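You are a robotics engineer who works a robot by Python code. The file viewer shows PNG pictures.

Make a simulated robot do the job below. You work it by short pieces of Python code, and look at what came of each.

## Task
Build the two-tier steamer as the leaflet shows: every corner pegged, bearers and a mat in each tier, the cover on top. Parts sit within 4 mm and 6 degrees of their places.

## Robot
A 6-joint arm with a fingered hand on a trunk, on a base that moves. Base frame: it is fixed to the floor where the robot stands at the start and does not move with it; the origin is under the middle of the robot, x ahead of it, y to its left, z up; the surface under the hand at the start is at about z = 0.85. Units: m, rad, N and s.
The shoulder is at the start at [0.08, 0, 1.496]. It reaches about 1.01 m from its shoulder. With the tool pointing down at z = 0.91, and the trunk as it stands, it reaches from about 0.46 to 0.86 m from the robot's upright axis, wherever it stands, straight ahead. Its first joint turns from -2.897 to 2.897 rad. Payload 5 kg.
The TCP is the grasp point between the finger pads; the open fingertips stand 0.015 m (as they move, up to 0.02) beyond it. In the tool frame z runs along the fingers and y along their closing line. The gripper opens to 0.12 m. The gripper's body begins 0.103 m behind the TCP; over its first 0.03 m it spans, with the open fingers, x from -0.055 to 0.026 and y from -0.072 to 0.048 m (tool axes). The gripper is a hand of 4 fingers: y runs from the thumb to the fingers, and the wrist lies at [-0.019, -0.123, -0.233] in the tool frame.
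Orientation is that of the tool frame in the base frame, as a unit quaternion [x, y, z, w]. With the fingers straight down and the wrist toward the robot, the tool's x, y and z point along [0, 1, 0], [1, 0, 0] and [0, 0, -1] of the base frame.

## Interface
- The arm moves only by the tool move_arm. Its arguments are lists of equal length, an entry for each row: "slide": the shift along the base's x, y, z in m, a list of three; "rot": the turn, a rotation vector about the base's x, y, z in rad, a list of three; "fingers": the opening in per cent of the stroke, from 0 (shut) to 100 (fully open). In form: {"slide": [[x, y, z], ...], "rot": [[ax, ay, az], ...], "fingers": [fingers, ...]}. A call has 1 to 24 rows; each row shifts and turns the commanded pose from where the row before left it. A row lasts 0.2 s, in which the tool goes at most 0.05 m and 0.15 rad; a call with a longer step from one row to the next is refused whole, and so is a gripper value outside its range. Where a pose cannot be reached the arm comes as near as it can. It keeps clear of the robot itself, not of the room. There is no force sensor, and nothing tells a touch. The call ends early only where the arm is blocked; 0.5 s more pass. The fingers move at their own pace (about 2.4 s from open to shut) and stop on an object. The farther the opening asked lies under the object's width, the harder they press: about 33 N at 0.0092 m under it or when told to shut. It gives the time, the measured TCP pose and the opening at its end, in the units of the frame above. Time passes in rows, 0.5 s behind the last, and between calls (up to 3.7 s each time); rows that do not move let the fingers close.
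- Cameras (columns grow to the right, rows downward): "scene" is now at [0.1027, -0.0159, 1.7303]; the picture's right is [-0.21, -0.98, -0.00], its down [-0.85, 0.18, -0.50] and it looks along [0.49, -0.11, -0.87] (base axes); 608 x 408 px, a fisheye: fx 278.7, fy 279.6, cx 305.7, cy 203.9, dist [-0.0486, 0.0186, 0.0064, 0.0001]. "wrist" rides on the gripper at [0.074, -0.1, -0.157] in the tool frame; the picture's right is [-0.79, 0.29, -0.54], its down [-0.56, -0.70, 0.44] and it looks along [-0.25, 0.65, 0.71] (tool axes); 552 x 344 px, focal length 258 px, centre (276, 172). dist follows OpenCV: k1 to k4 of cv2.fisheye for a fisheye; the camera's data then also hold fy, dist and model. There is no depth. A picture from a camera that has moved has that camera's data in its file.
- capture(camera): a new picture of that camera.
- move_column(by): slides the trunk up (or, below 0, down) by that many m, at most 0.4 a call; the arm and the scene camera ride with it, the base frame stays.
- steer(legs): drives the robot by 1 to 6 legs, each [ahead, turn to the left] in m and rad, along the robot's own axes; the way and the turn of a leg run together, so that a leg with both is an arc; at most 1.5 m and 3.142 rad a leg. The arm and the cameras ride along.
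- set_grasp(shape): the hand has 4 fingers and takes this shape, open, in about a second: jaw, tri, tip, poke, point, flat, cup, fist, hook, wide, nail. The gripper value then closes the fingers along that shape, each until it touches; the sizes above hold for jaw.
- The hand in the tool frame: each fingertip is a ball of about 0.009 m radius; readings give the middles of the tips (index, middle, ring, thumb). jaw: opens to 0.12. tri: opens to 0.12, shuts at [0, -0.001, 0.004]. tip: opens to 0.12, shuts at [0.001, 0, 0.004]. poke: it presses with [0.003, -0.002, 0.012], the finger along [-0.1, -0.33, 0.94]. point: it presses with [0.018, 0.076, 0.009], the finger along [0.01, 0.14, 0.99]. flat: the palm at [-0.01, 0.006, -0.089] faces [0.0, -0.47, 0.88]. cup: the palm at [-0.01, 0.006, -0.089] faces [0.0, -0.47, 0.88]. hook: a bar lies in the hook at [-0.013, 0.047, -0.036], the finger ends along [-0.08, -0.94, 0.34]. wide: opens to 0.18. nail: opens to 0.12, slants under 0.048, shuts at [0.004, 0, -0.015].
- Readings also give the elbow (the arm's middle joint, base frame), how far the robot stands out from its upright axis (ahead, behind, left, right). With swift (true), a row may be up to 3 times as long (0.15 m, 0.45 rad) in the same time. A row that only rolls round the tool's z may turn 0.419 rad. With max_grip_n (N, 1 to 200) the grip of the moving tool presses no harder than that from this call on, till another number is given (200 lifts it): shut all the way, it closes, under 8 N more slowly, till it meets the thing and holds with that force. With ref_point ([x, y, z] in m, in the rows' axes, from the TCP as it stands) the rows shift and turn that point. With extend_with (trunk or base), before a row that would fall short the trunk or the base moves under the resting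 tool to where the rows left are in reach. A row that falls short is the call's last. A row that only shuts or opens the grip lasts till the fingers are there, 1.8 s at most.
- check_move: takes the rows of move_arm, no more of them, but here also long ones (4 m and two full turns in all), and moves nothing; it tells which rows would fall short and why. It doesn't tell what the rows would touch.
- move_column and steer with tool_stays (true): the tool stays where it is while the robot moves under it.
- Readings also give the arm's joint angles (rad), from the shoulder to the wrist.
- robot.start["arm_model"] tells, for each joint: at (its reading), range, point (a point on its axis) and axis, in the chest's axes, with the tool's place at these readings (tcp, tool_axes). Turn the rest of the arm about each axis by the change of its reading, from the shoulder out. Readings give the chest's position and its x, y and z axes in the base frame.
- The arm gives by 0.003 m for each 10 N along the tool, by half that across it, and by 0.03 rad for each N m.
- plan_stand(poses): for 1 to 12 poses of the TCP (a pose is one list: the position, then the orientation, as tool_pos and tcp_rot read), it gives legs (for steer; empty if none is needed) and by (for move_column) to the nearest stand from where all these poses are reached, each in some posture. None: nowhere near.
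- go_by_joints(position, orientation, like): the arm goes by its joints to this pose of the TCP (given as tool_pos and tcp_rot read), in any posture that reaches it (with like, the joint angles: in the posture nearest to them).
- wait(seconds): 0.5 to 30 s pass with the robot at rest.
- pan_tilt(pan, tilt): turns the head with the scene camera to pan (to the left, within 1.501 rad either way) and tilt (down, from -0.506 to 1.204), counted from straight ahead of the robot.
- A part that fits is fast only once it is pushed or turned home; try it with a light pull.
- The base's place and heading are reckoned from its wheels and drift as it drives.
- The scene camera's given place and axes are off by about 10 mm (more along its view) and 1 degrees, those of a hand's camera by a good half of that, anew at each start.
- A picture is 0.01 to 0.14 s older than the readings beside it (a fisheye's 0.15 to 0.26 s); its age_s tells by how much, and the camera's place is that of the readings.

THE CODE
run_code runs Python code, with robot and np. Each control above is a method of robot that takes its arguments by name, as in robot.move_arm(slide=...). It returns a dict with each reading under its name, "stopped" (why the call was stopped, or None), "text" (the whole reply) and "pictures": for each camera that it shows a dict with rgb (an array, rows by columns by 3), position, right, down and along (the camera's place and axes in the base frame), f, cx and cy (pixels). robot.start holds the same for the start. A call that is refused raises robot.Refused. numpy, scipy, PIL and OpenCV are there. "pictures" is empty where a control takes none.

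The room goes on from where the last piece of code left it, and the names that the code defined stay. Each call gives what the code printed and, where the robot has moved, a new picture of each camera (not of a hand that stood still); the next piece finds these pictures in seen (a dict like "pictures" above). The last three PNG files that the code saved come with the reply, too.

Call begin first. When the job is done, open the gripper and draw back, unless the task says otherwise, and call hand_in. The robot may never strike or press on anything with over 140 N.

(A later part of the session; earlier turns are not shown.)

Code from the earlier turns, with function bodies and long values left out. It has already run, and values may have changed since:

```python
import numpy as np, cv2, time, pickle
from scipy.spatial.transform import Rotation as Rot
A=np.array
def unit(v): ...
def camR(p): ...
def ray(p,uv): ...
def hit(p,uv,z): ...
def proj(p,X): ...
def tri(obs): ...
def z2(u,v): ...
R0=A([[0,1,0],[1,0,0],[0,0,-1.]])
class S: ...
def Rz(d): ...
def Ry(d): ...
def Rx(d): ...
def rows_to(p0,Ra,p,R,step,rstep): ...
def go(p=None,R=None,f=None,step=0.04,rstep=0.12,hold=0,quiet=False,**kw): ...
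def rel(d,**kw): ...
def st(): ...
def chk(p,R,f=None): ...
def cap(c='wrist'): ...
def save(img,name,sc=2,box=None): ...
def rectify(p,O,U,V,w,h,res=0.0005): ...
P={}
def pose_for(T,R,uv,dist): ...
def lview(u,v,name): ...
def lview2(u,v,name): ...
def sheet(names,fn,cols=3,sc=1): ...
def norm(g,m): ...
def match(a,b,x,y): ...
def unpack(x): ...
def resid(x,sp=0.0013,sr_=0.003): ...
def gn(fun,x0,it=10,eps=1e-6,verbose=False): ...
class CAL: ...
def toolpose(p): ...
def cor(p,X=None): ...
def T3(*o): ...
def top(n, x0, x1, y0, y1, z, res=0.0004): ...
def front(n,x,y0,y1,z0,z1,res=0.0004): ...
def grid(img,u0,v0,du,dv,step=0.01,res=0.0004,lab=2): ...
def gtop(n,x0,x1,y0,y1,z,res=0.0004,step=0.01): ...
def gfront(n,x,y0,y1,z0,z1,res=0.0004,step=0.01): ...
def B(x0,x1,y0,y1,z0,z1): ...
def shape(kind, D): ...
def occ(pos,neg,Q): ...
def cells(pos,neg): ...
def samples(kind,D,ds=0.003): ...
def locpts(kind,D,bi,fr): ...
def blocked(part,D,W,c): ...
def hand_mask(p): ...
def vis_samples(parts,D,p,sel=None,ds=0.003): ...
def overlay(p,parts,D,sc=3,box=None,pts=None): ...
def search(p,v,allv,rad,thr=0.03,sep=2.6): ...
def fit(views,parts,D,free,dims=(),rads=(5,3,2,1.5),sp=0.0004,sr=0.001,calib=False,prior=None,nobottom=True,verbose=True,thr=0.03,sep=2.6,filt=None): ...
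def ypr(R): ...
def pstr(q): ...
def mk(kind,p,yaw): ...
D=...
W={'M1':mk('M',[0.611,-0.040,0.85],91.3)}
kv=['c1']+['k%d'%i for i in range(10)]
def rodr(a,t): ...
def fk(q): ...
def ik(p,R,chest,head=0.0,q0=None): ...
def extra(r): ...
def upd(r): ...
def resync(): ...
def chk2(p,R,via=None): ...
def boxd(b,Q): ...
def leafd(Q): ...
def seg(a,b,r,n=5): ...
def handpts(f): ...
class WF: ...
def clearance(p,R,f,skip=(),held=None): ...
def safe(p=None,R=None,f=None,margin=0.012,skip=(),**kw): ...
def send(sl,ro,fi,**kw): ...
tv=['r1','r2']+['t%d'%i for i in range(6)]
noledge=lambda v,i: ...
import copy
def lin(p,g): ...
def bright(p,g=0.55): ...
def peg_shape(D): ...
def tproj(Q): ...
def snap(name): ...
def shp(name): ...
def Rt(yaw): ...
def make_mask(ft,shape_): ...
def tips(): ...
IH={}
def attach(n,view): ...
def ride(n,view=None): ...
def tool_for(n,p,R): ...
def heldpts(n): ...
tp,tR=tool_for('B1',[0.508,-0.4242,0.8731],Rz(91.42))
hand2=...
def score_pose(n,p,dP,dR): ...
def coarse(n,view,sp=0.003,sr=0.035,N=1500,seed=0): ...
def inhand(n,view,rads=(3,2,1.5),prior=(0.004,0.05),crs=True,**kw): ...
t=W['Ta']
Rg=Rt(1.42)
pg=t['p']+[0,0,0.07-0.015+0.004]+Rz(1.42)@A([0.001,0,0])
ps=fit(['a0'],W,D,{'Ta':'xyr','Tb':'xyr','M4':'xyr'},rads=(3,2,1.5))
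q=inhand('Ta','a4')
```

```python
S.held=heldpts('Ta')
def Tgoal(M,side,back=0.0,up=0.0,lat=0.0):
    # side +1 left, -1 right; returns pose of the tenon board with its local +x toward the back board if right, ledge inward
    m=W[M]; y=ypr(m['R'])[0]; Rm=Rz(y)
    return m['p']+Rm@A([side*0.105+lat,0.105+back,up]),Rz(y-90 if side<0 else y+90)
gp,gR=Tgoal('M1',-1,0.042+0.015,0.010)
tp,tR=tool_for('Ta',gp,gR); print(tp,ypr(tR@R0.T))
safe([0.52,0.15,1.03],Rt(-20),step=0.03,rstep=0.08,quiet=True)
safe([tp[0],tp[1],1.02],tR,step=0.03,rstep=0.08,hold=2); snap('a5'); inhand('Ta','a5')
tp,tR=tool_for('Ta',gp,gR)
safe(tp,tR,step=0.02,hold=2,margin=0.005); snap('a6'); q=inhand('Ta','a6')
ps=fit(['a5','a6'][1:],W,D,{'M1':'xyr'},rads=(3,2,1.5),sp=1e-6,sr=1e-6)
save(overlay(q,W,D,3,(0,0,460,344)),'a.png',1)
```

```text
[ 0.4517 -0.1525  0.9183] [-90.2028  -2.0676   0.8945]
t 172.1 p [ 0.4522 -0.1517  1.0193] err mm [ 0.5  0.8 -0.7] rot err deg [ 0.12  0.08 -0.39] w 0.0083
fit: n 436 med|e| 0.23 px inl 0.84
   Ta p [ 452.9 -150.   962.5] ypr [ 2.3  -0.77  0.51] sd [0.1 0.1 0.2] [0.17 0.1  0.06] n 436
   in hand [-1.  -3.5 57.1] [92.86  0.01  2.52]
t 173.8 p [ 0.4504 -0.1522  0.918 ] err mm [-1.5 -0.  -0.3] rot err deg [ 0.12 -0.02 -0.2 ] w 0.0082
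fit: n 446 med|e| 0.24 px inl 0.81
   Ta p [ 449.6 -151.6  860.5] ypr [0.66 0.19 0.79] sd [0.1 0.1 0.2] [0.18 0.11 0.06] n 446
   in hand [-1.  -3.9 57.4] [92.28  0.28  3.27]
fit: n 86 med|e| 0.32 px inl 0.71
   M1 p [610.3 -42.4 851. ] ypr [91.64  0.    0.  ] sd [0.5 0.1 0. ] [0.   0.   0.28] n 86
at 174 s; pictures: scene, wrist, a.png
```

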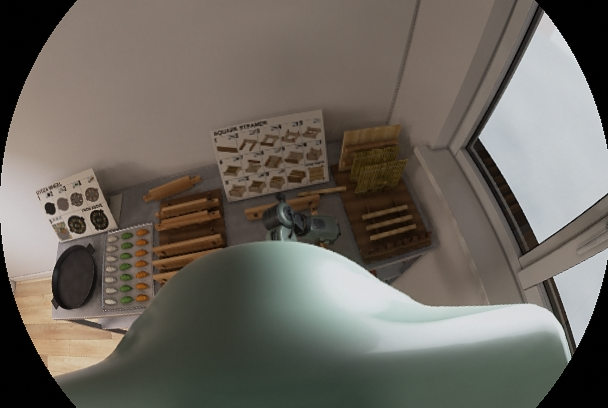

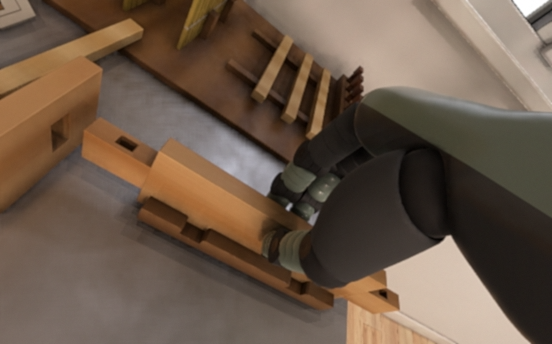

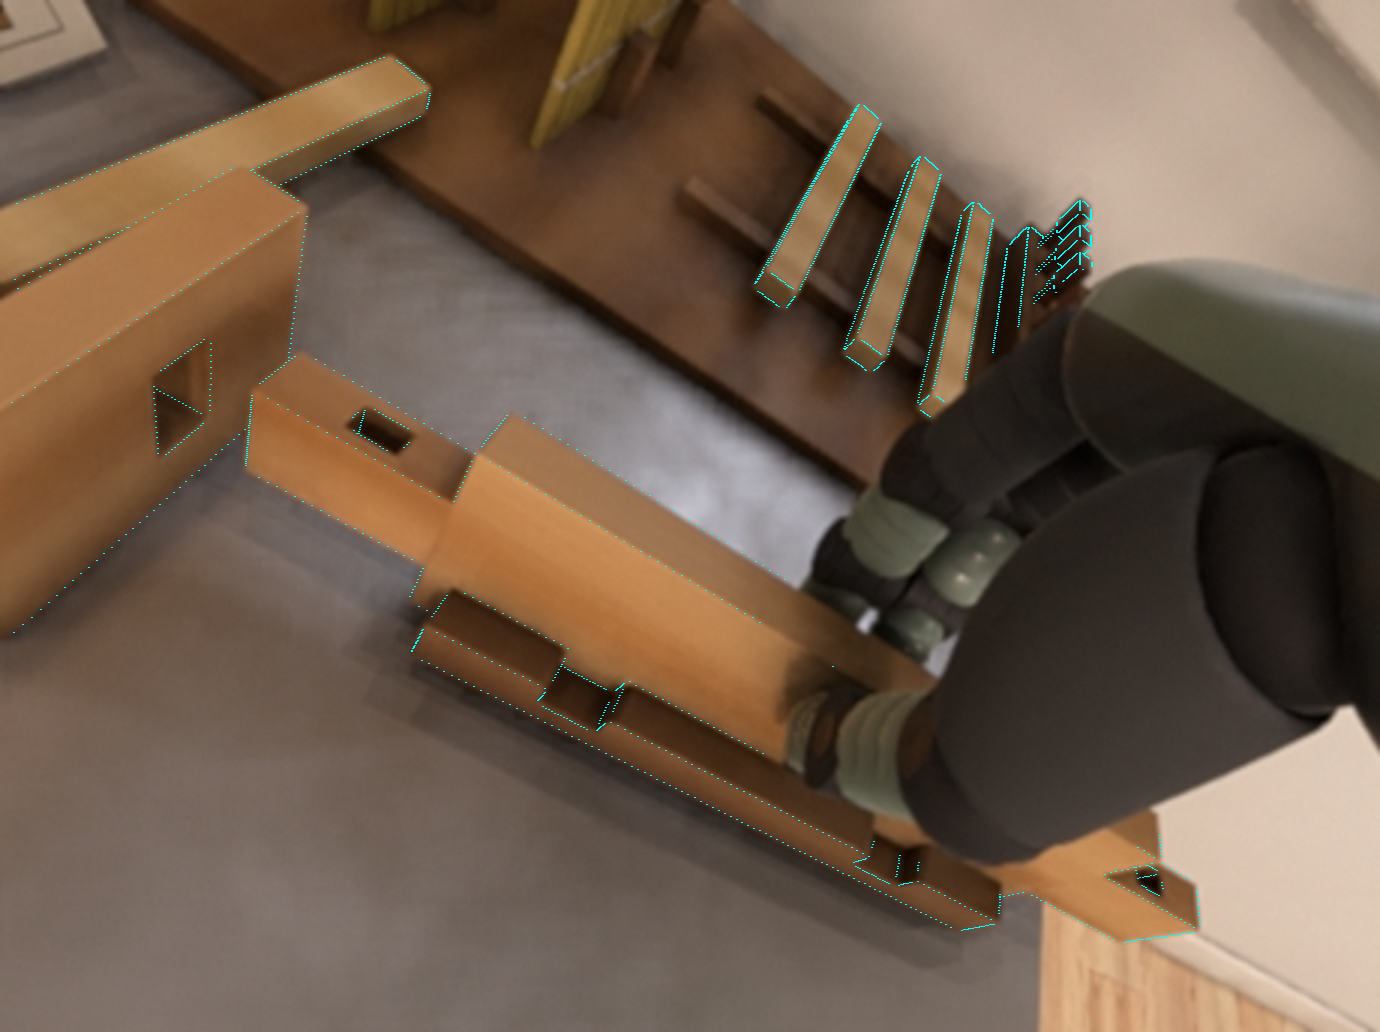

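```python
for v in ['a4','a5','a6']:
    for g in (1.0,1.8):
        W2=copy.deepcopy(W); D2=dict(D); Wk=W; 
        q=cor(v); W2['Ta']['p']=q['tp']+q['tR']@IH['Ta'][0]; W2['Ta']['R']=q['tR']@IH['Ta'][1]
        fit([lin(v,g)],W2,D2,{'Ta':'all'},dims=['H','tz','th','Tt','tw','Lz0','Lz1','Ld','nz','nw','h0','h1','hw'],rads=(5,3,2,1.5),sp=1e-6,sr=1e-6,nobottom=False,thr=0.02)
save(overlay(P['a6'],W,D,8,(30,90,200,250)),'a.png',1)
```

```text
fit: n 464 med|e| 0.13 px inl 0.88
   Ta p [572.6 334.2 966.4] ypr [93.16  0.76  0.55] sd [0.3 0.1 0.8] [0.13 0.35 0.08] n 464
   H=68.8(0.9) tz=34.2(0.8) th=29.4(0.5) Tt=13.3(0.3) tw=13.6(0.3) Lz0=-1.1(0.9) Lz1=17.5(0.8) Ld=11.5(0.2) nz=9.0(0.8) nw=17.1(0.3) h0=14.7(0.2) h1=25.6(0.2) hw=6.9(0.2)
fit: n 466 med|e| 0.11 px inl 0.88
   Ta p [572.7 334.2 966.3] ypr [93.17  0.75  0.36] sd [0.2 0.1 0.8] [0.11 0.3  0.07] n 466
   H=68.9(0.9) tz=34.4(0.8) th=29.4(0.4) Tt=13.2(0.3) tw=13.6(0.3) Lz0=-0.7(0.9) Lz1=17.8(0.8) Ld=11.7(0.2) nz=9.2(0.8) nw=17.4(0.3) h0=14.6(0.2) h1=25.7(0.3) hw=7.4(0.2)
fit: n 461 med|e| 0.12 px inl 0.95
   Ta p [ 452.9 -149.2  964.1] ypr [ 2.32 -0.85  1.3 ] sd [0.1 0.2 0.9] [0.27 0.11 0.06] n 461
   H=68.3(0.9) tz=33.7(0.8) th=29.6(0.4) Tt=13.7(0.2) tw=13.5(0.2) Lz0=-1.4(0.9) Lz1=17.0(0.9) Ld=11.4(0.2) nz=8.3(0.8) nw=17.0(0.3) h0=14.6(0.2) h1=25.6(0.3) hw=6.9(0.2)
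fit: n 460 med|e| 0.11 px inl 0.93
   Ta p [ 452.8 -149.3  963.7] ypr [ 2.32 -0.86  1.09] sd [0.1 0.2 0.8] [0.26 0.11 0.06] n 460
   H=68.8(0.9) tz=34.2(0.8) th=29.6(0.4) Tt=13.6(0.2) tw=13.5(0.2) Lz0=-0.9(0.9) Lz1=17.6(0.8) Ld=11.7(0.2) nz=9.0(0.8) nw=17.5(0.3) h0=14.4(0.2) h1=25.8(0.3) hw=7.3(0.3)
fit: n 467 med|e| 0.13 px inl 0.95
   Ta p [ 449.6 -150.7  861.8] ypr [0.67 0.15 1.53] sd [0.1 0.2 0.8] [0.28 0.12 0.07] n 467
   H=68.6(0.8) tz=34.0(0.8) th=29.7(0.4) Tt=13.6(0.3) tw=13.3(0.2) Lz0=-1.4(0.9) Lz1=17.3(0.8) Ld=11.4(0.2) nz=8.6(0.8) nw=16.9(0.3) h0=14.5(0.2) h1=25.4(0.2) hw=7.0(0.2)
fit: n 462 med|e| 0.11 px inl 0.93
   Ta p [ 449.6 -150.9  861.8] ypr [0.67 0.12 1.29] sd [0.1 0.2 0.8] [0.26 0.12 0.07] n 462
   H=68.8(0.8) tz=34.1(0.8) th=29.6(0.4) Tt=13.6(0.2) tw=13.4(0.2) Lz0=-0.7(0.9) Lz1=17.7(0.8) Ld=11.7(0.2) nz=9.0(0.8) nw=17.4(0.3) h0=14.3(0.2) h1=25.8(0.2) hw=7.3(0.3)
at 174 s; pictures: a.png
```

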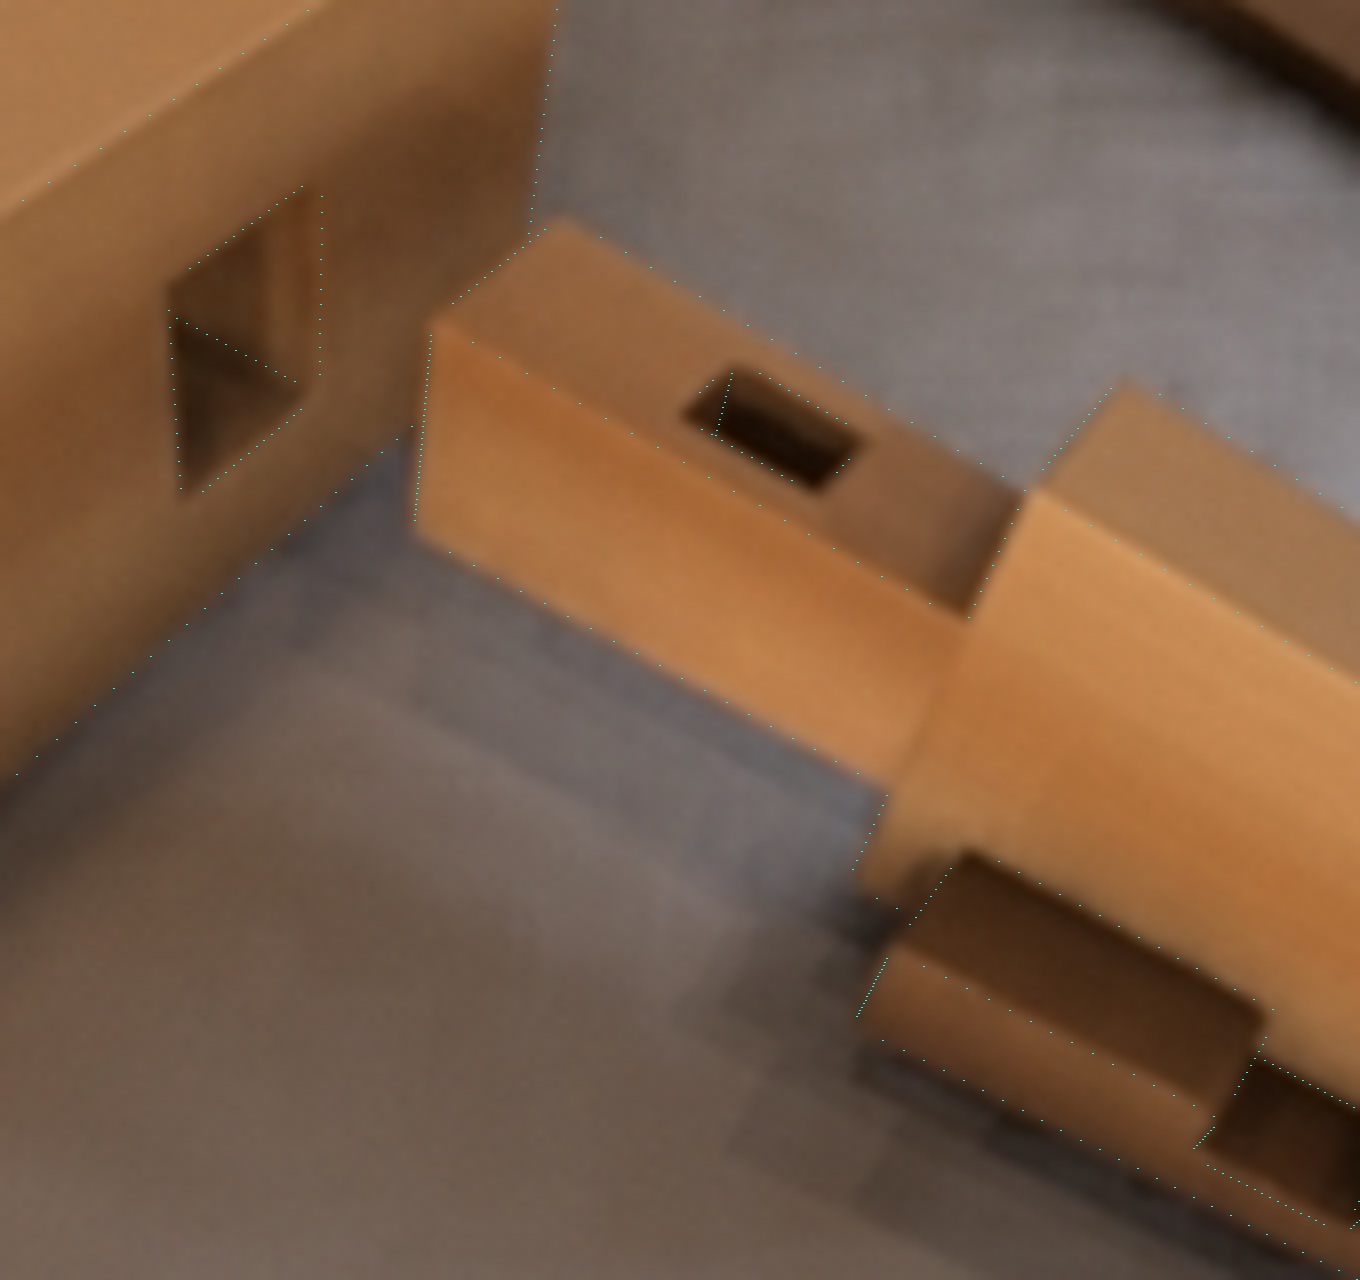

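```python
fit2=open('fit.py').read()
# rounded edges: convex edge samples are drawn in a little (stored in fr columns 3..5)
fit2=fit2.replace("""    k=(cnt==1)|(cnt==3)
    return bi[k],fr[k],ax[k],cnt[k]""","""    k=(cnt==1)|(cnt==3)
    bis=sum(occ(pos,neg,Q+e*(u*E[(ax+1)%3]+v*E[(ax+2)%3])+1e-7*E[ax])[:,None]*(u*E[(ax+1)%3]+v*E[(ax+2)%3]) for u in(-1,1) for v in(-1,1))*(cnt==1)[:,None]
    return bi[k],np.c_[fr,bis][k],ax[k],cnt[k]""")
fit2=fit2.replace("al=A(pos+neg); return al[bi,0]+fr*(al[bi,1]-al[bi,0])","al=A(pos+neg); return al[bi,0]+fr[:,:3]*(al[bi,1]-al[bi,0])")
fit2=fit2.replace("Q=al[k][bi,0]+fr*(al[k][bi,1]-al[k][bi,0])","Q=al[k][bi,0]+fr[:,:3]*(al[k][bi,1]-al[k][bi,0])+fr[:,3:]*D['bev']")
fit2=fit2.replace("p['lg']=cv2.GaussianBlur(p['rgb'].astype(np.float32),(0,0),0.5)","p['lg']=cv2.GaussianBlur((255*(p['rgb']/255.)**GAM).astype(np.float32),(0,0),0.5)").replace("thr=0.03","thr=0.025")
fit2=fit2.replace("SHAPES={}","")
GAM=1.5; exec(fit2); open('fit.py','w').write(fit2)
D.update(bev=0.0002,nz=0.01,nw=0.0172,Lz1=0.018)
for v in ['a4','a5','a6']:
    W2=copy.deepcopy(W); D2=dict(D)
    q=cor(v); W2['Ta']['p']=q['tp']+q['tR']@IH['Ta'][0]; W2['Ta']['R']=q['tR']@IH['Ta'][1]
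    fit([v],W2,D2,{'Ta':'all'},dims=['bev','tz','th','tw','Lz0','Lz1','Ld','nz','nw','h0','h1','hw'],rads=(5,3,2,1.5),sp=1e-6,sr=1e-6,nobottom=False)
W2=copy.deepcopy(W); D2=dict(D); W2['Ta']=mk('T',[0.5722,0.3372,0.8615],91.42); W2['B1']=mk('B',[0.4922,-0.1728,0.8521],53.28)
fit(tv+kv+['b0','b1','b2','b3','a0'],W2,D2,{n:'xyzr' for n in ['M1','M2','M3','M4','Ta','Tb','Tc','Td']},dims=['bev','mw','mh','mz','tw','th','tz','h0','h1','hw'],rads=(2,1.5,1.5),filt=noledge,calib=True)
```

```text
fit: n 427 med|e| 0.13 px inl 0.90
   Ta p [572.7 334.4 965.8] ypr [93.16  0.77  0.13] sd [0.3 0.1 0.4] [0.13 0.3  0.07] n 427
   bev=0.3(0.1) tz=35.1(0.3) th=30.1(0.5) tw=14.2(0.3) Lz0=-0.1(0.6) Lz1=19.1(0.3) Ld=11.7(0.2) nz=10.4(0.4) nw=16.4(0.5) h0=14.6(0.2) h1=25.4(0.4) hw=6.6(0.3)
fit: n 424 med|e| 0.11 px inl 0.95
   Ta p [ 453.  -149.2  962.9] ypr [ 2.29 -0.82  0.98] sd [0.1 0.2 0.3] [0.24 0.11 0.06] n 424
   bev=0.2(0.1) tz=35.0(0.3) th=30.1(0.4) tw=13.9(0.3) Lz0=-0.3(0.6) Lz1=18.8(0.3) Ld=11.7(0.2) nz=10.0(0.4) nw=16.6(0.4) h0=14.5(0.2) h1=25.6(0.3) hw=6.8(0.3)
fit: n 425 med|e| 0.11 px inl 0.95
   Ta p [ 449.7 -150.8  861. ] ypr [0.64 0.19 1.18] sd [0.1 0.2 0.3] [0.24 0.12 0.07] n 425
   bev=0.2(0.1) tz=35.0(0.3) th=30.2(0.4) tw=13.8(0.3) Lz0=-0.3(0.6) Lz1=18.8(0.3) Ld=11.7(0.2) nz=10.0(0.4) nw=16.4(0.4) h0=14.4(0.2) h1=25.0(0.3) hw=6.8(0.3)
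fit: n 14178 med|e| 0.16 px inl 0.93
   M1 p [610.8 -42.4 851. ] ypr [91.52  0.    0.  ] sd [0.2 0.2 0.8] [0.   0.   0.04] n 3538
   M2 p [410.5 332.4 861.7] ypr [91.55  0.    0.  ] sd [0.3 0.3 0.9] [0.   0.   0.06] n 305
   M3 p [464.5 334.1 861.7] ypr [91.5  0.   0. ] sd [0.3 0.3 0.8] [0.   0.   0.05] n 566
   M4 p [518.8 335.6 861.1] ypr [91.52  0.    0.  ] sd [0.3 0.2 0.8] [0.   0.   0.04] n 1247
   Ta p [572.8 337.1 861.1] ypr [91.51  0.    0.  ] sd [0.3 0.2 0.8] [0.   0.   0.04] n 1698
   Tb p [627.  338.6 860.9] ypr [91.48  0.    0.  ] sd [0.3 0.3 0.8] [0.   0.   0.04] n 2119
   Tc p [681.1 340.1 860.7] ypr [91.49  0.    0.  ] sd [0.3 0.3 0.8] [0.   0.   0.04] n 2483
   Td p [807.6 421.  850.2] ypr [-80.3   0.    0. ] sd [0.3 0.3 0.8] [0.   0.   0.06] n 2222
   bev=0.0(0.0) mw=14.9(0.1) mh=30.5(0.2) mz=35.8(0.1) tw=14.0(0.1) th=29.7(0.1) tz=35.4(0.1) h0=14.5(0.1) h1=25.6(0.1) hw=7.1(0.1)
  dX [ 0.8504 -0.4318  1.1195] [ 0.0127 -0.1427 -0.0546] sd [0.4723 0.4394 0.5719] [0.0394 0.0323 0.0296]
at 174 s; pictures: none, as the robot has not moved
```

```python
CAL.X=CAL.X+fit.x[-6:]; print(CAL.X)
for n in ['M1','M2','M3','M4','Tb','Tc','Td']: W[n]=W2[n]
D.update(bev=0.00015,mw=0.015,mh=0.031,mz=0.035,h0=0.0145,h1=0.0255,hw=0.007,Lz1=0.0188,nz=0.01,nw=0.017)
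ZT=0.8507; W['M1']['p'][2]=ZT
inhand('Ta','a6')
def relT(n,M,side):
    m=W[M]; t=W[n]; d=m['R'].T@(t['p']-m['p']); Rr=m['R'].T@t['R']; ex=Rr[:,0]*(1 if Rr[1,0]<0 else -1)  # toward the back board
    c=d+Rr@A([0,0,0.035]); tip=c+ex*0.14; tail=c-ex*0.14
    o=dict(gap=tip[1]-0.007,lat=tip[0]-side*0.105,dz=tip[2]-0.035,tlat=tail[0]-side*0.105,tdz=tail[2]-0.035,roll=np.degrees(np.arcsin(Rr[0,2])))
    print('   tip gap %.1f lat %.2f dz %.2f | tail lat %.2f dz %.2f | roll %.2f'%(o['gap']*1e3,o['lat']*1e3,o['dz']*1e3,o['tlat']*1e3,o['tdz']*1e3,o['roll'])); return o
def look(n,M,side,name,Mdof='xyr',**kw):
    snap(name); ride(n,name); 
    ps=fit([name],W,D,{n:'all',**({M:Mdof} if Mdof else {})},rads=(3,2,1.5),sp=0.0006,sr=0.001,prior={n:(0.003,0.03),M:(0.0003,0.001)},nobottom=False,verbose=False,**kw)
    q=ps[0]; Rc=camR(q); Rc0=Rc@Rot.from_rotvec(CAL.X[3:]).as_matrix().T; tR=Rc0@CAL.MR.T; tp=q['position']-Rc0@CAL.X[:3]-tR@CAL.MP
    IH[n]=(tR.T@(W[n]['p']-tp),tR.T@W[n]['R']); S.tp,S.tR=tp,tR
    print('  ',name,'med %.2f'%np.median(abs(fit.e)),'tool-cmd',np.round((tp-S.cp)*1e3,1),'in hand',np.round(IH[n][0]*1000,1),np.round(ypr(R0@IH[n][1]),2),M,pstr(W[M]))
    return relT(n,M,side)
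o=look('Ta','M1',-1,'a7')
gp,gR=Tgoal('M1',-1,0.042+0.008,0.003); tp,tR=tool_for('Ta',gp,gR)
go(tp,tR,step=0.004,rstep=0.01,hold=1); o=look('Ta','M1',-1,'a8')
```

```text
[-0.0027  0.0009  0.0058 -0.0007  0.0029 -0.0018]
fit: n 444 med|e| 0.18 px inl 0.94
   Ta p [ 449.4 -152.3  860.5] ypr [0.8  0.07 1.07] sd [0.1 0.1 0.2] [0.16 0.1  0.06] n 444
   in hand [-1.2 -3.2 57.4] [92.41  0.15  3.56]
   a7 med 0.18 tool-cmd [-0.9 -0.1 -0.4] in hand [-1.2 -3.2 57.3] [92.4   0.16  3.54] M1 p [610.7 -42.6 850.7] ypr [91.51  0.    0.  ]
   tip gap 16.5 lat -2.02 dz 9.47 | tail lat 1.37 dz 9.88 | roll -1.08
t 175.0 p [ 0.4594 -0.152   0.9115] err mm [ 0.1 -0.8  0.4] rot err deg [ 0.21  0.04 -0.26] w 0.0083
   a8 med 0.23 tool-cmd [ 0.8  0.7 -0.7] in hand [-1.3 -3.1 57.4] [92.44  0.12  3.55] M1 p [610.4 -42.9 850.7] ypr [91.5  0.   0. ]
   tip gap 7.0 lat 0.52 dz 2.28 | tail lat 1.39 dz 2.24 | roll -0.19
at 175 s; pictures: scene, wrist
```

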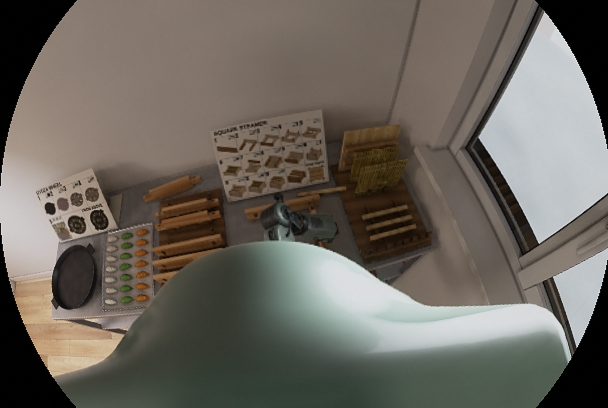

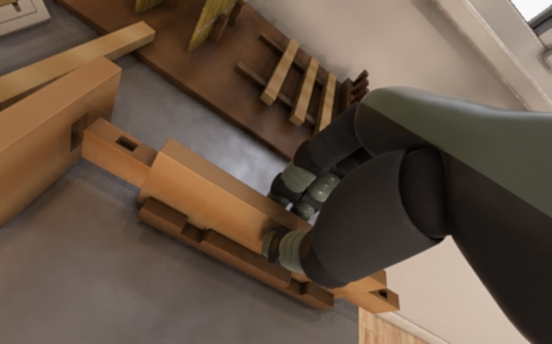

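```python
def nudge(n,M,side,back,up=0.0,lat=0.0,gain=1.0,fixz=True,step=0.003):
    gp,gR=Tgoal(M,side,back,up,lat); t=W[n]
    dR=Rot.from_rotvec(gain*Rot.from_matrix(gR@t['R'].T).as_rotvec()).as_matrix()
    if not fixz: dR=Rz(gain*np.degrees(Rot.from_matrix(gR@t['R'].T).as_rotvec()[2]))
    c=t['p']+t['R']@A([0,0,0.035]); g=gp+gR@A([0,0,0.035]); d=gain*(g-c)
    if not fixz: d[2]=0
    newtp=c+d+dR@(S.tp-c)
    go(S.cp+newtp-S.tp,dR@S.cR,step=step,rstep=0.01,hold=1,quiet=True)
nudge('Ta','M1',-1,0.042+0.006,-0.0003); o=look('Ta','M1',-1,'a9')
nudge('Ta','M1',-1,0.042+0.004,-0.0003,gain=0.8); o=look('Ta','M1',-1,'a10')
save(overlay(fit.ps[0],W,D,8,(30,90,200,250)),'a.png',0.75)
```

```text
a9 med 0.24 tool-cmd [ 1.6  1.2 -0.4] in hand [-1.3 -3.4 57.3] [92.46  0.24  3.85] M1 p [610.4 -42.9 850.7] ypr [91.49  0.    0.  ]
   tip gap 5.2 lat 0.19 dz -0.35 | tail lat 1.28 dz 0.41 | roll -0.53
   a10 med 0.27 tool-cmd [ 0.7  0.1 -0.2] in hand [-1.2 -3.9 57.3] [92.38  0.11  4.3 ] M1 p [610.4 -43.  850.7] ypr [91.5  0.   0. ]
   tip gap 5.2 lat 0.05 dz -0.11 | tail lat -1.66 dz 0.25 | roll -0.41
at 176 s; pictures: scene, wrist, a.png
```

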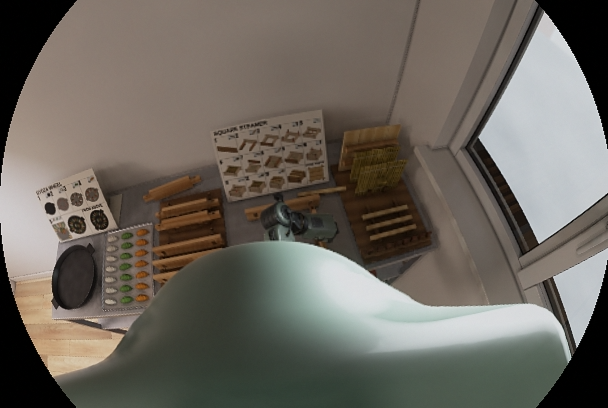

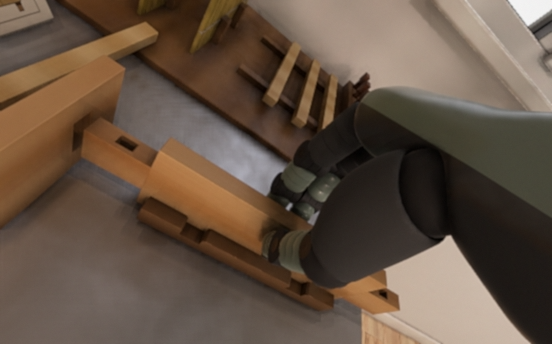

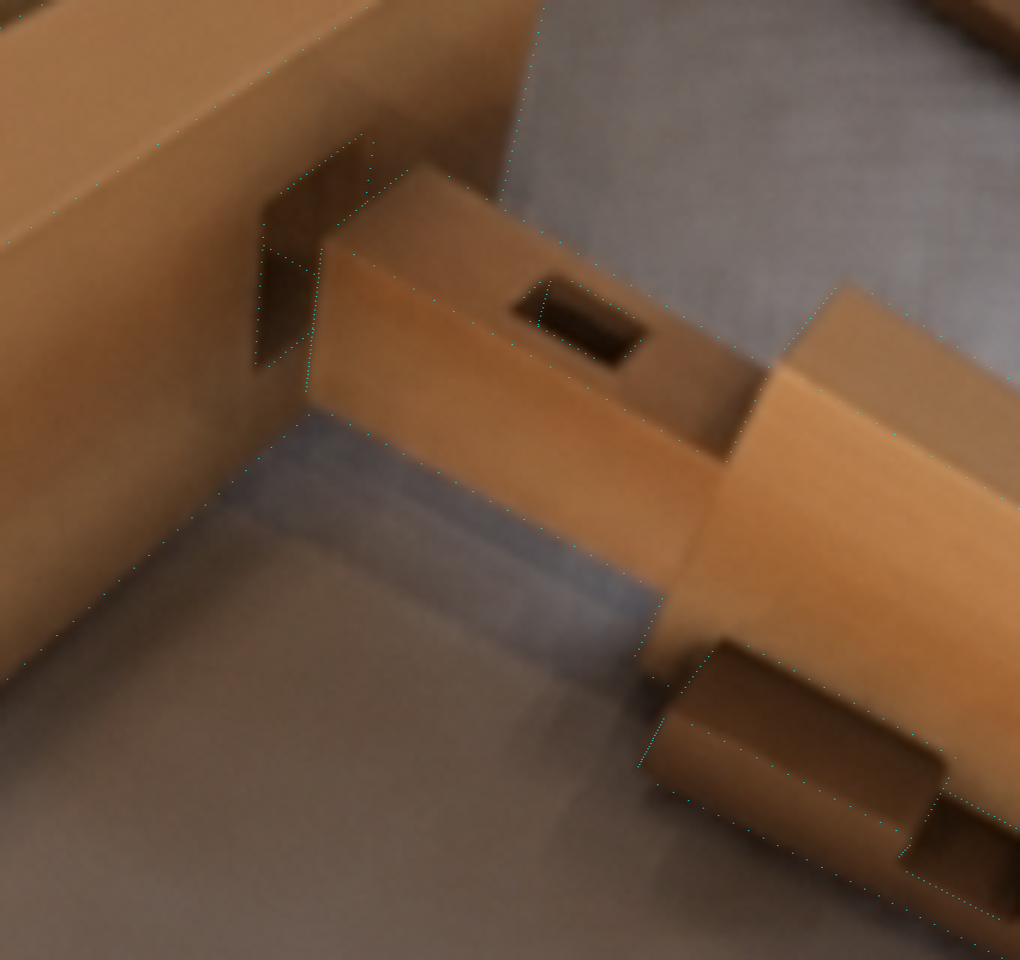

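```python
def Mstate(M,view,dof=[0,4]):
    W2=copy.deepcopy(W); fit([fit.ps[0] if view is None else view],W2,D,{M:[0,1,4,5]},rads=(4,2,1.5),sp=1e-6,sr=1e-6,verbose=False,nobottom=False,prior={M:(0.003,0.05)})
    print('   ',M,'now',np.round((W2[M]['p']-W[M]['p'])*1e3,1),np.round(ypr(W2[M]['R'])-ypr(W[M]['R']),2)); return W2[M]
def adv(d,M='M1',lat=0.0,dz=0.0,**kw):
    Rm=Rz(ypr(W[M]['R'])[0]); go(S.cp+Rm@A([lat,-d,dz]),hold=1,quiet=True,**kw)
W['M1']=mk('M',[0.6106,-0.0427,ZT],91.5)
adv(0.0025); o=look('Ta','M1',-1,'a11')
if abs(o['lat'])<0.00045:
    adv(0.0017); o=look('Ta','M1',-1,'a12')
save(overlay(fit.ps[0],W,D,8,(30,90,200,250)),'a.png',0.75)
```

```text
a11 med 0.24 tool-cmd [ 2.   0.6 -0.2] in hand [-1.3 -3.9 57.1] [92.56  0.06  4.29] M1 p [610.6 -42.7 850.7] ypr [91.51  0.    0.  ]
   tip gap 1.7 lat 0.64 dz 0.11 | tail lat -1.55 dz 0.28 | roll -0.46
at 177 s; pictures: scene, wrist, a.png
```

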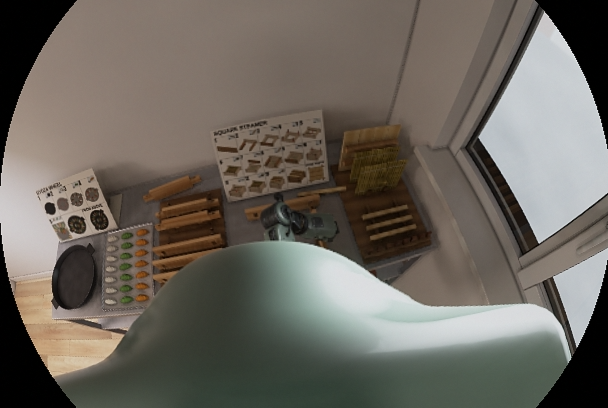

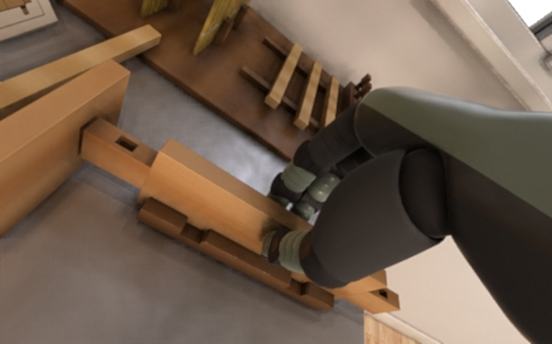

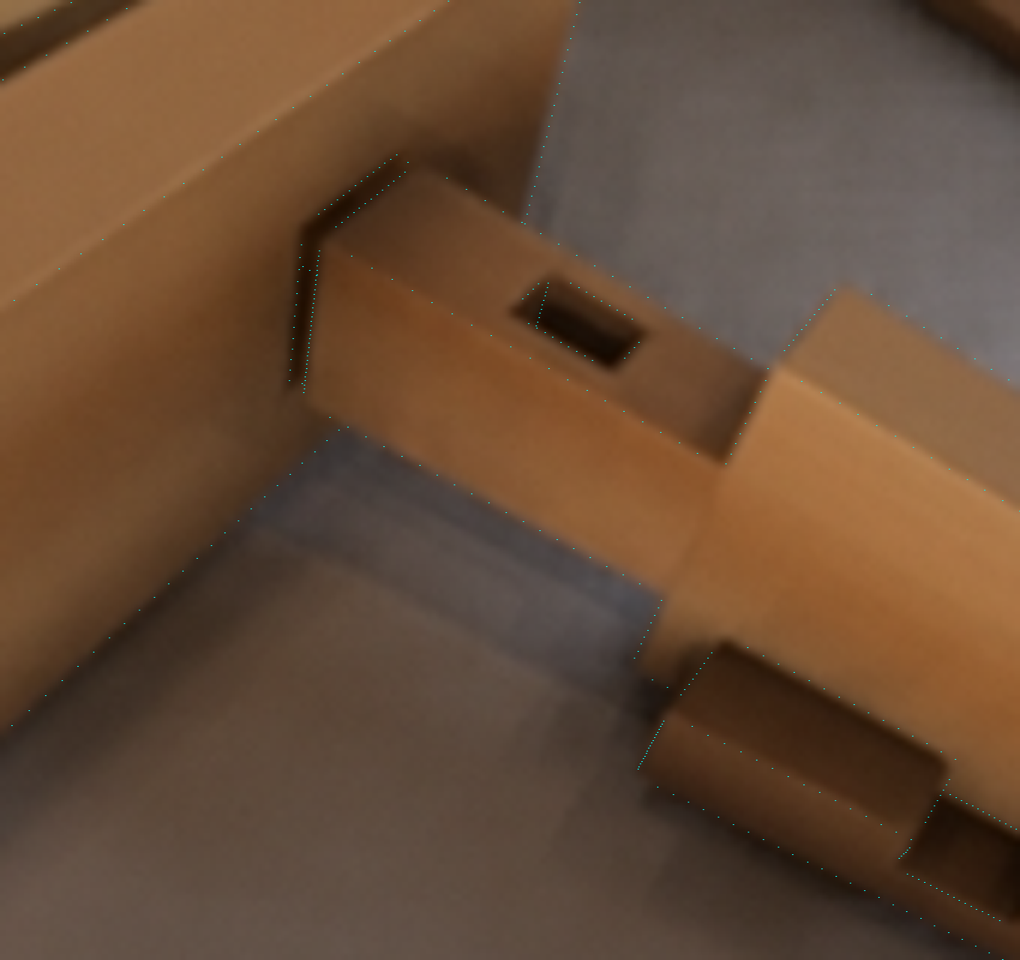

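```python
adv(0.0003,lat=-0.0005); o=look('Ta','M1',-1,'a12')
for i in range(3):
    if abs(o['lat'])<0.0003: break
    adv(0,lat=-0.8*o['lat']); o=look('Ta','M1',-1,'a12')
ims=[]
if abs(o['lat'])<0.0004:
    for i in range(2):
        adv(0.002); o=look('Ta','M1',-1,'a13_%d'%i); q=fit.ps[0]; ims.append(overlay(q,W,D,5,(20,60,180,220))); m=Mstate('M1',q)
        if abs(ypr(m['R'])[2])>1.0: break
    save(np.hstack(ims),'a.png',1)
```

```text
a12 med 0.24 tool-cmd [ 1.8  1.1 -0.3] in hand [-1.3 -3.9 57. ] [92.52  0.12  4.38] M1 p [610.6 -42.7 850.7] ypr [91.51  0.    0.  ]
   tip gap 1.6 lat 0.52 dz 0.06 | tail lat -1.45 dz 0.40 | roll -0.54
   a12 med 0.25 tool-cmd [ 1.8  1.6 -0.2] in hand [-1.2 -3.8 57.2] [92.49  0.13  4.35] M1 p [610.6 -42.7 850.7] ypr [91.51  0.    0.  ]
   tip gap 1.5 lat 0.46 dz -0.10 | tail lat -1.39 dz 0.38 | roll -0.53
   a12 med 0.25 tool-cmd [ 1.7  1.  -0.3] in hand [-1.2 -4.  57.1] [92.46  0.1   4.48] M1 p [610.6 -42.7 850.7] ypr [91.51  0.    0.  ]
   tip gap 1.6 lat -0.32 dz -0.16 | tail lat -2.10 dz 0.33 | roll -0.69
   a12 med 0.25 tool-cmd [ 1.7  0.6 -0.2] in hand [-1.2 -4.1 57.1] [92.47  0.07  4.5 ] M1 p [610.6 -42.8 850.7] ypr [91.51  0.    0.  ]
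   tip gap 1.6 lat -0.39 dz 0.01 | tail lat -2.21 dz 0.37 | roll -0.70
   a13_0 med 0.25 tool-cmd [ 0.8  0.2 -0. ] in hand [-1.2 -3.9 57.1] [92.51  0.1   4.33] M1 p [610.6 -42.9 850.7] ypr [91.52  0.    0.  ]
   tip gap 0.6 lat -0.61 dz 0.10 | tail lat -2.60 dz 0.55 | roll -0.53
    M1 now [-0.2 -0.2  0. ] [ 0.21  0.01 -0.18]
   a13_1 med 0.25 tool-cmd [0.6 0.5 0.2] in hand [-1.2 -3.8 57.3] [92.55  0.16  4.29] M1 p [610.4 -43.1 850.7] ypr [91.51  0.    0.  ]
   tip gap -1.5 lat -0.23 dz -0.03 | tail lat -2.35 dz 0.84 | roll -0.50
    M1 now [-0.2 -0.2  0. ] [ 0.17  0.   -0.15]
at 180 s; pictures: scene, wrist, a.png
```

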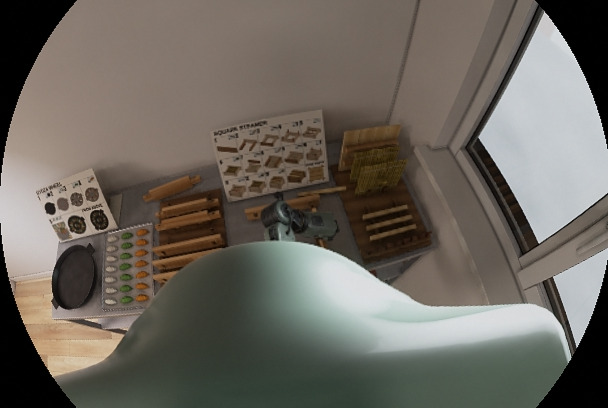

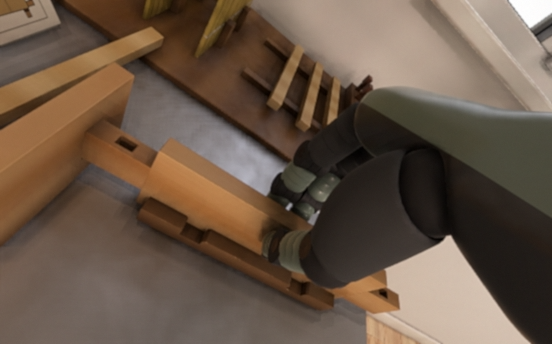

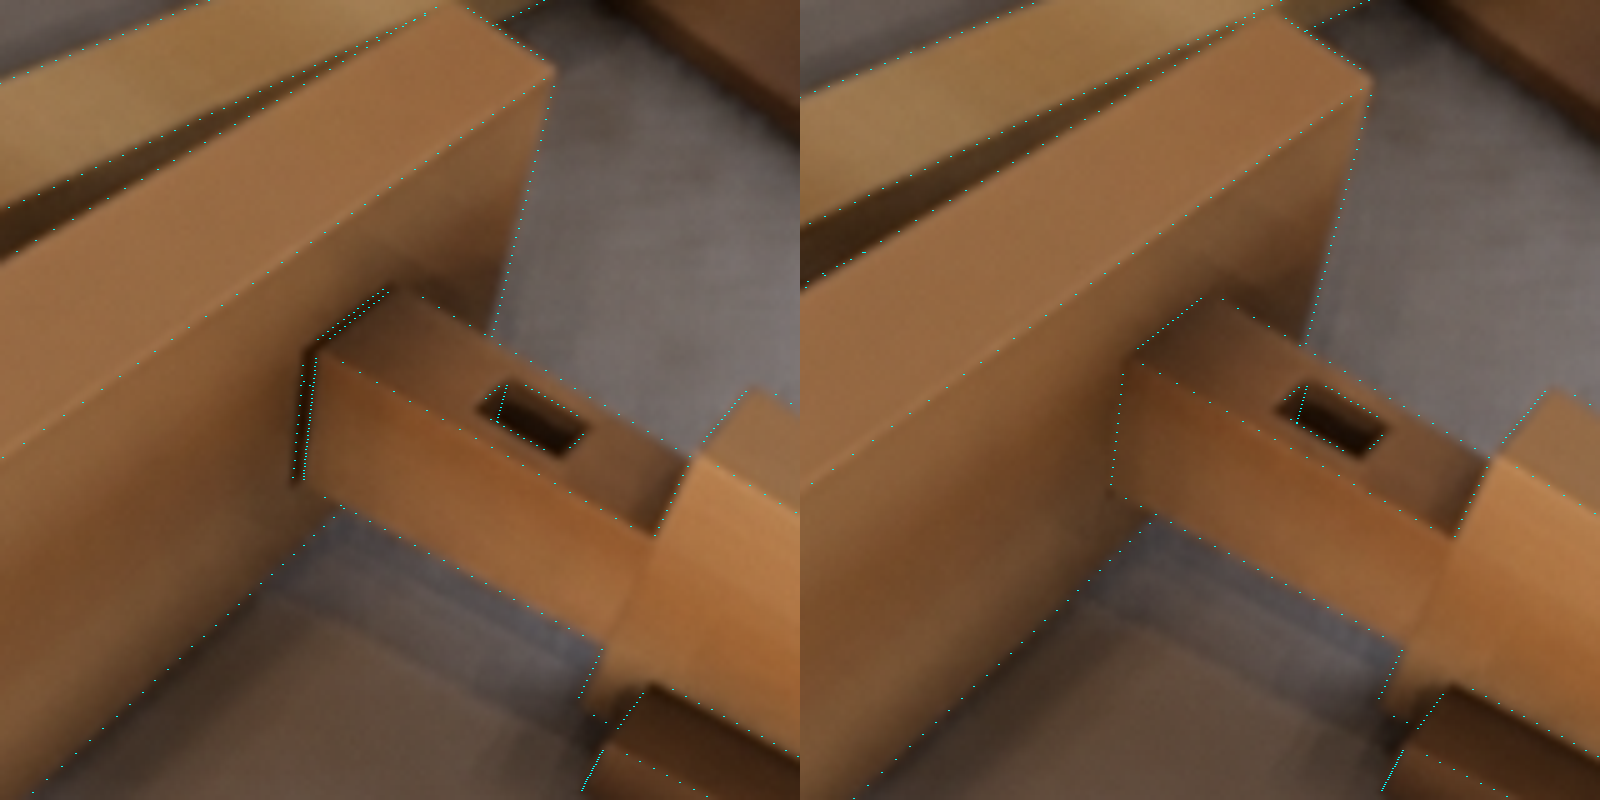

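```python
def turn_about(pt,deg,d=(0,0,0),**kw):
    dR=Rz(deg); newtp=A(pt)+dR@(S.tp-A(pt))+A(d); go(S.cp+newtp-S.tp,dR@S.cR,hold=1,quiet=True,**kw)
def slide_in(n,M,side,steps,name,g=0.5):
    global o
    for i,d in enumerate(steps):
        m=W[M]; Rm=Rz(ypr(m['R'])[0]); mort=m['p']+Rm@A([side*0.105,0,0.035])
        ang=np.degrees((o['tlat']-o['lat'])/0.28)
        dd=min(d,o['gap']+0.042)
        turn_about(mort,np.clip(g*ang,-0.25,0.25),Rm@A([-g*o['lat'],-dd,0]),step=0.002)
        o=look(n,M,side,name+'_%d'%i); q=fit.ps[0]; m2=Mstate(M,q)
        if abs(ypr(m2['R'])[2])>1.2 or np.linalg.norm(m2['p']-m['p'])>0.0015: print('back board moved'); break
    return q
q=slide_in('Ta','M1',-1,[0.003,0.004,0.005,0.006,0.008,0.008],'a14')
save(overlay(q,W,D,3,(0,0,460,344)),'a.png',1)
```

```text
a14_0 med 0.26 tool-cmd [0.4 0.1 0.3] in hand [-1.7 -3.9 57.1] [93.03  0.49  4.39] M1 p [610.3 -43.1 850.7] ypr [91.52  0.    0.  ]
   tip gap -4.3 lat 0.10 dz 0.06 | tail lat -1.98 dz 1.15 | roll -0.45
    M1 now [-0.3 -0.   0. ] [ 0.18  0.   -0.02]
   a14_1 med 0.26 tool-cmd [0.6 0.6 0.3] in hand [-1.6 -3.8 57.3] [92.77  0.45  4.37] M1 p [610.4 -43.1 850.7] ypr [91.53  0.    0.  ]
   tip gap -8.4 lat 0.49 dz 0.02 | tail lat -0.44 dz 0.86 | roll -0.47
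    M1 now [-0.  -0.1  0. ] [ 0.1   0.   -0.14]
   a14_2 med 0.25 tool-cmd [-0.6  0.8  0.1] in hand [-1.6 -4.  57.1] [92.65  0.46  4.51] M1 p [610.2 -43.2 850.7] ypr [91.52  0.    0.  ]
   tip gap -12.4 lat 0.64 dz 0.17 | tail lat 0.20 dz 0.77 | roll -0.62
    M1 now [-0.  -0.1  0. ] [ 0.07  0.   -0.1 ]
   a14_3 med 0.24 tool-cmd [-0.9  0.4 -0.1] in hand [-1.7 -3.7 57.6] [92.65  0.63  4.53] M1 p [610.2 -43.3 850.7] ypr [91.53  0.    0.  ]
   tip gap -18.1 lat -0.32 dz -1.00 | tail lat -0.54 dz 0.60 | roll -0.60
    M1 now [-0.  -0.1  0. ] [ 0.07  0.   -0.12]
   a14_4 med 0.31 tool-cmd [-0.4 -0.4  0.4] in hand [-1.6 -4.4 57.2] [93.14  0.27  4.29] M1 p [610.  -43.4 850.7] ypr [91.53  0.    0.  ]
   tip gap -26.8 lat 1.15 dz 0.66 | tail lat -1.49 dz 0.57 | roll -0.36
    M1 now [ 0.1 -0.1  0. ] [ 0.02  0.01 -0.21]
   a14_5 med 0.29 tool-cmd [ 0.5 -0.3  0.1] in hand [-1.6 -4.5 57.1] [93.49  0.17  4.28] M1 p [610.1 -43.4 850.7] ypr [91.54  0.    0.  ]
   tip gap -35.5 lat 1.14 dz 0.79 | tail lat -0.89 dz 0.08 | roll -0.34
    M1 now [ 0.2 -0.   0. ] [ 0.07  0.01 -0.27]
at 186 s; pictures: scene, wrist, a.png
```

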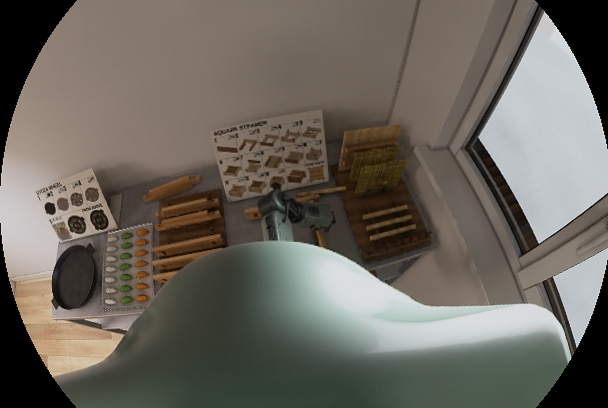

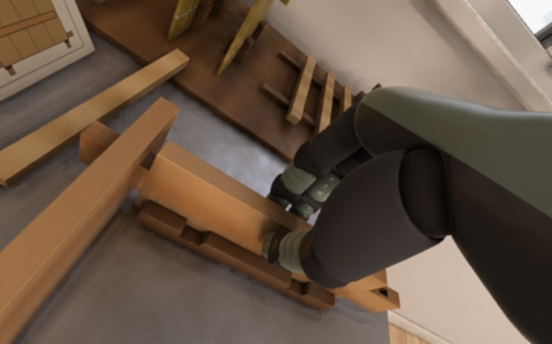

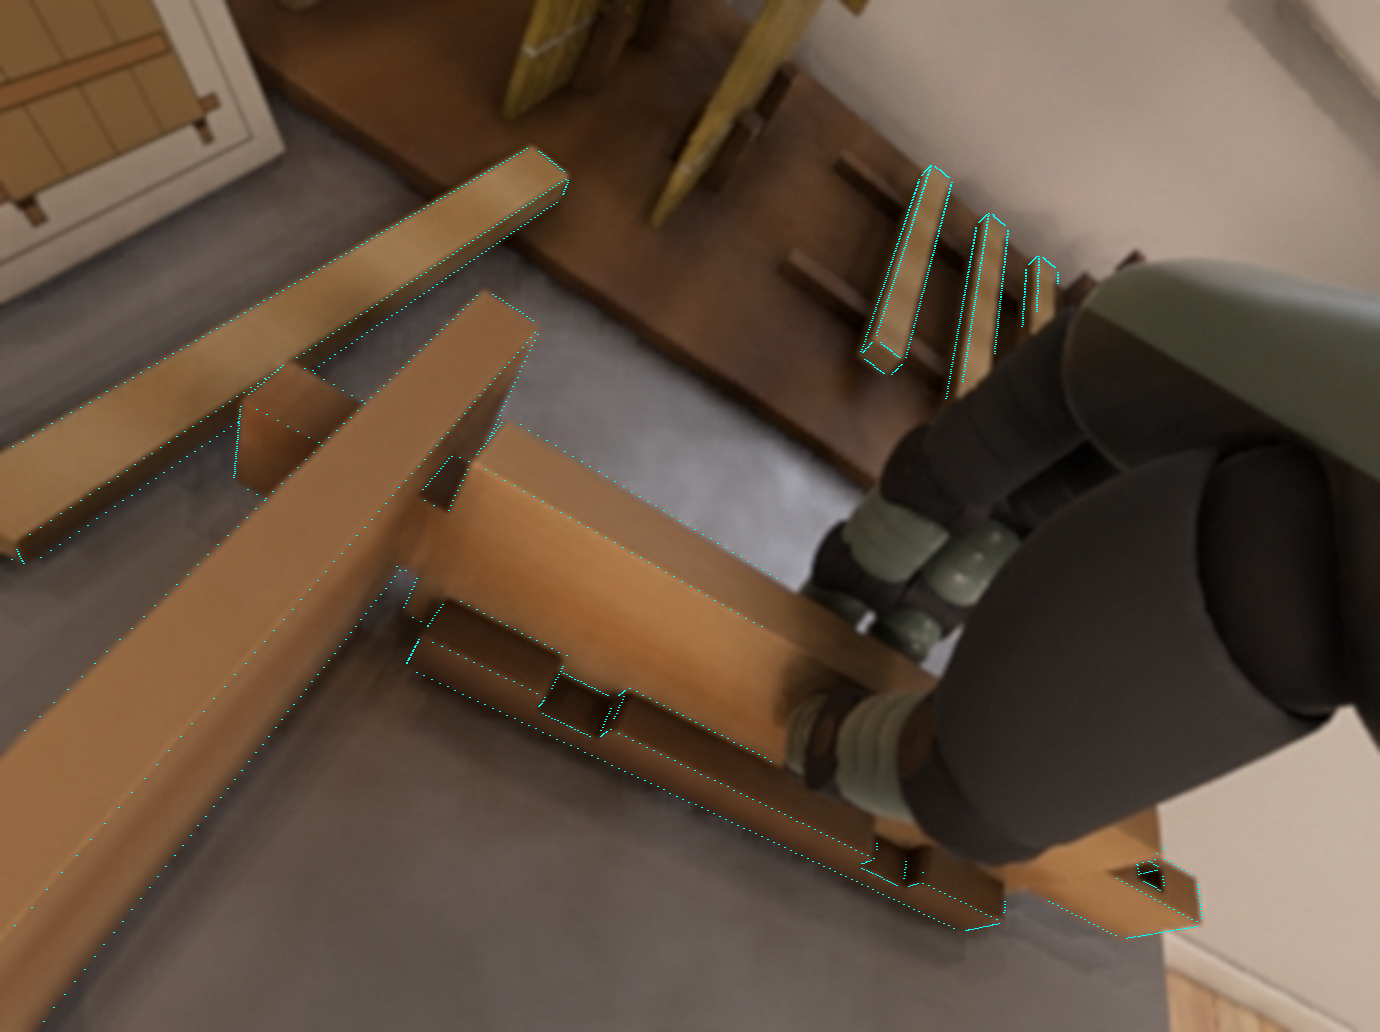

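```python
W['M1']=mk('M',[0.6106,-0.0427,ZT],91.5)
o['lat']=0.0004
adv(0.0035,step=0.002); o=look('Ta','M1',-1,'a15'); Mstate('M1',fit.ps[0])
adv(o['gap']+0.042+0.0005,step=0.0015); o=look('Ta','M1',-1,'a16'); q=fit.ps[0]; Mstate('M1',q)
save(overlay(q,W,D,6,(60,90,230,250)),'a.png',1)
```

```text
a15 med 0.30 tool-cmd [0.8 0.1 0.5] in hand [-1.7 -4.5 57. ] [93.63  0.06  4.14] M1 p [610.3 -42.9 850.7] ypr [91.49  0.    0.  ]
   tip gap -38.9 lat 1.46 dz 1.29 | tail lat -1.48 dz 0.54 | roll -0.24
    M1 now [-0.  -0.2  0. ] [ 0.1   0.   -0.17]
   a16 med 0.29 tool-cmd [0.  0.8 0.9] in hand [-1.4 -4.4 57.4] [93.56  0.52  4.44] M1 p [610.4 -42.9 850.7] ypr [91.51  0.    0.  ]
   tip gap -42.2 lat 1.42 dz 0.32 | tail lat -0.42 dz 1.43 | roll -0.55
    M1 now [-0. -0.  0.] [ 0.16  0.01 -0.25]
at 188 s; pictures: scene, wrist, a.png
```

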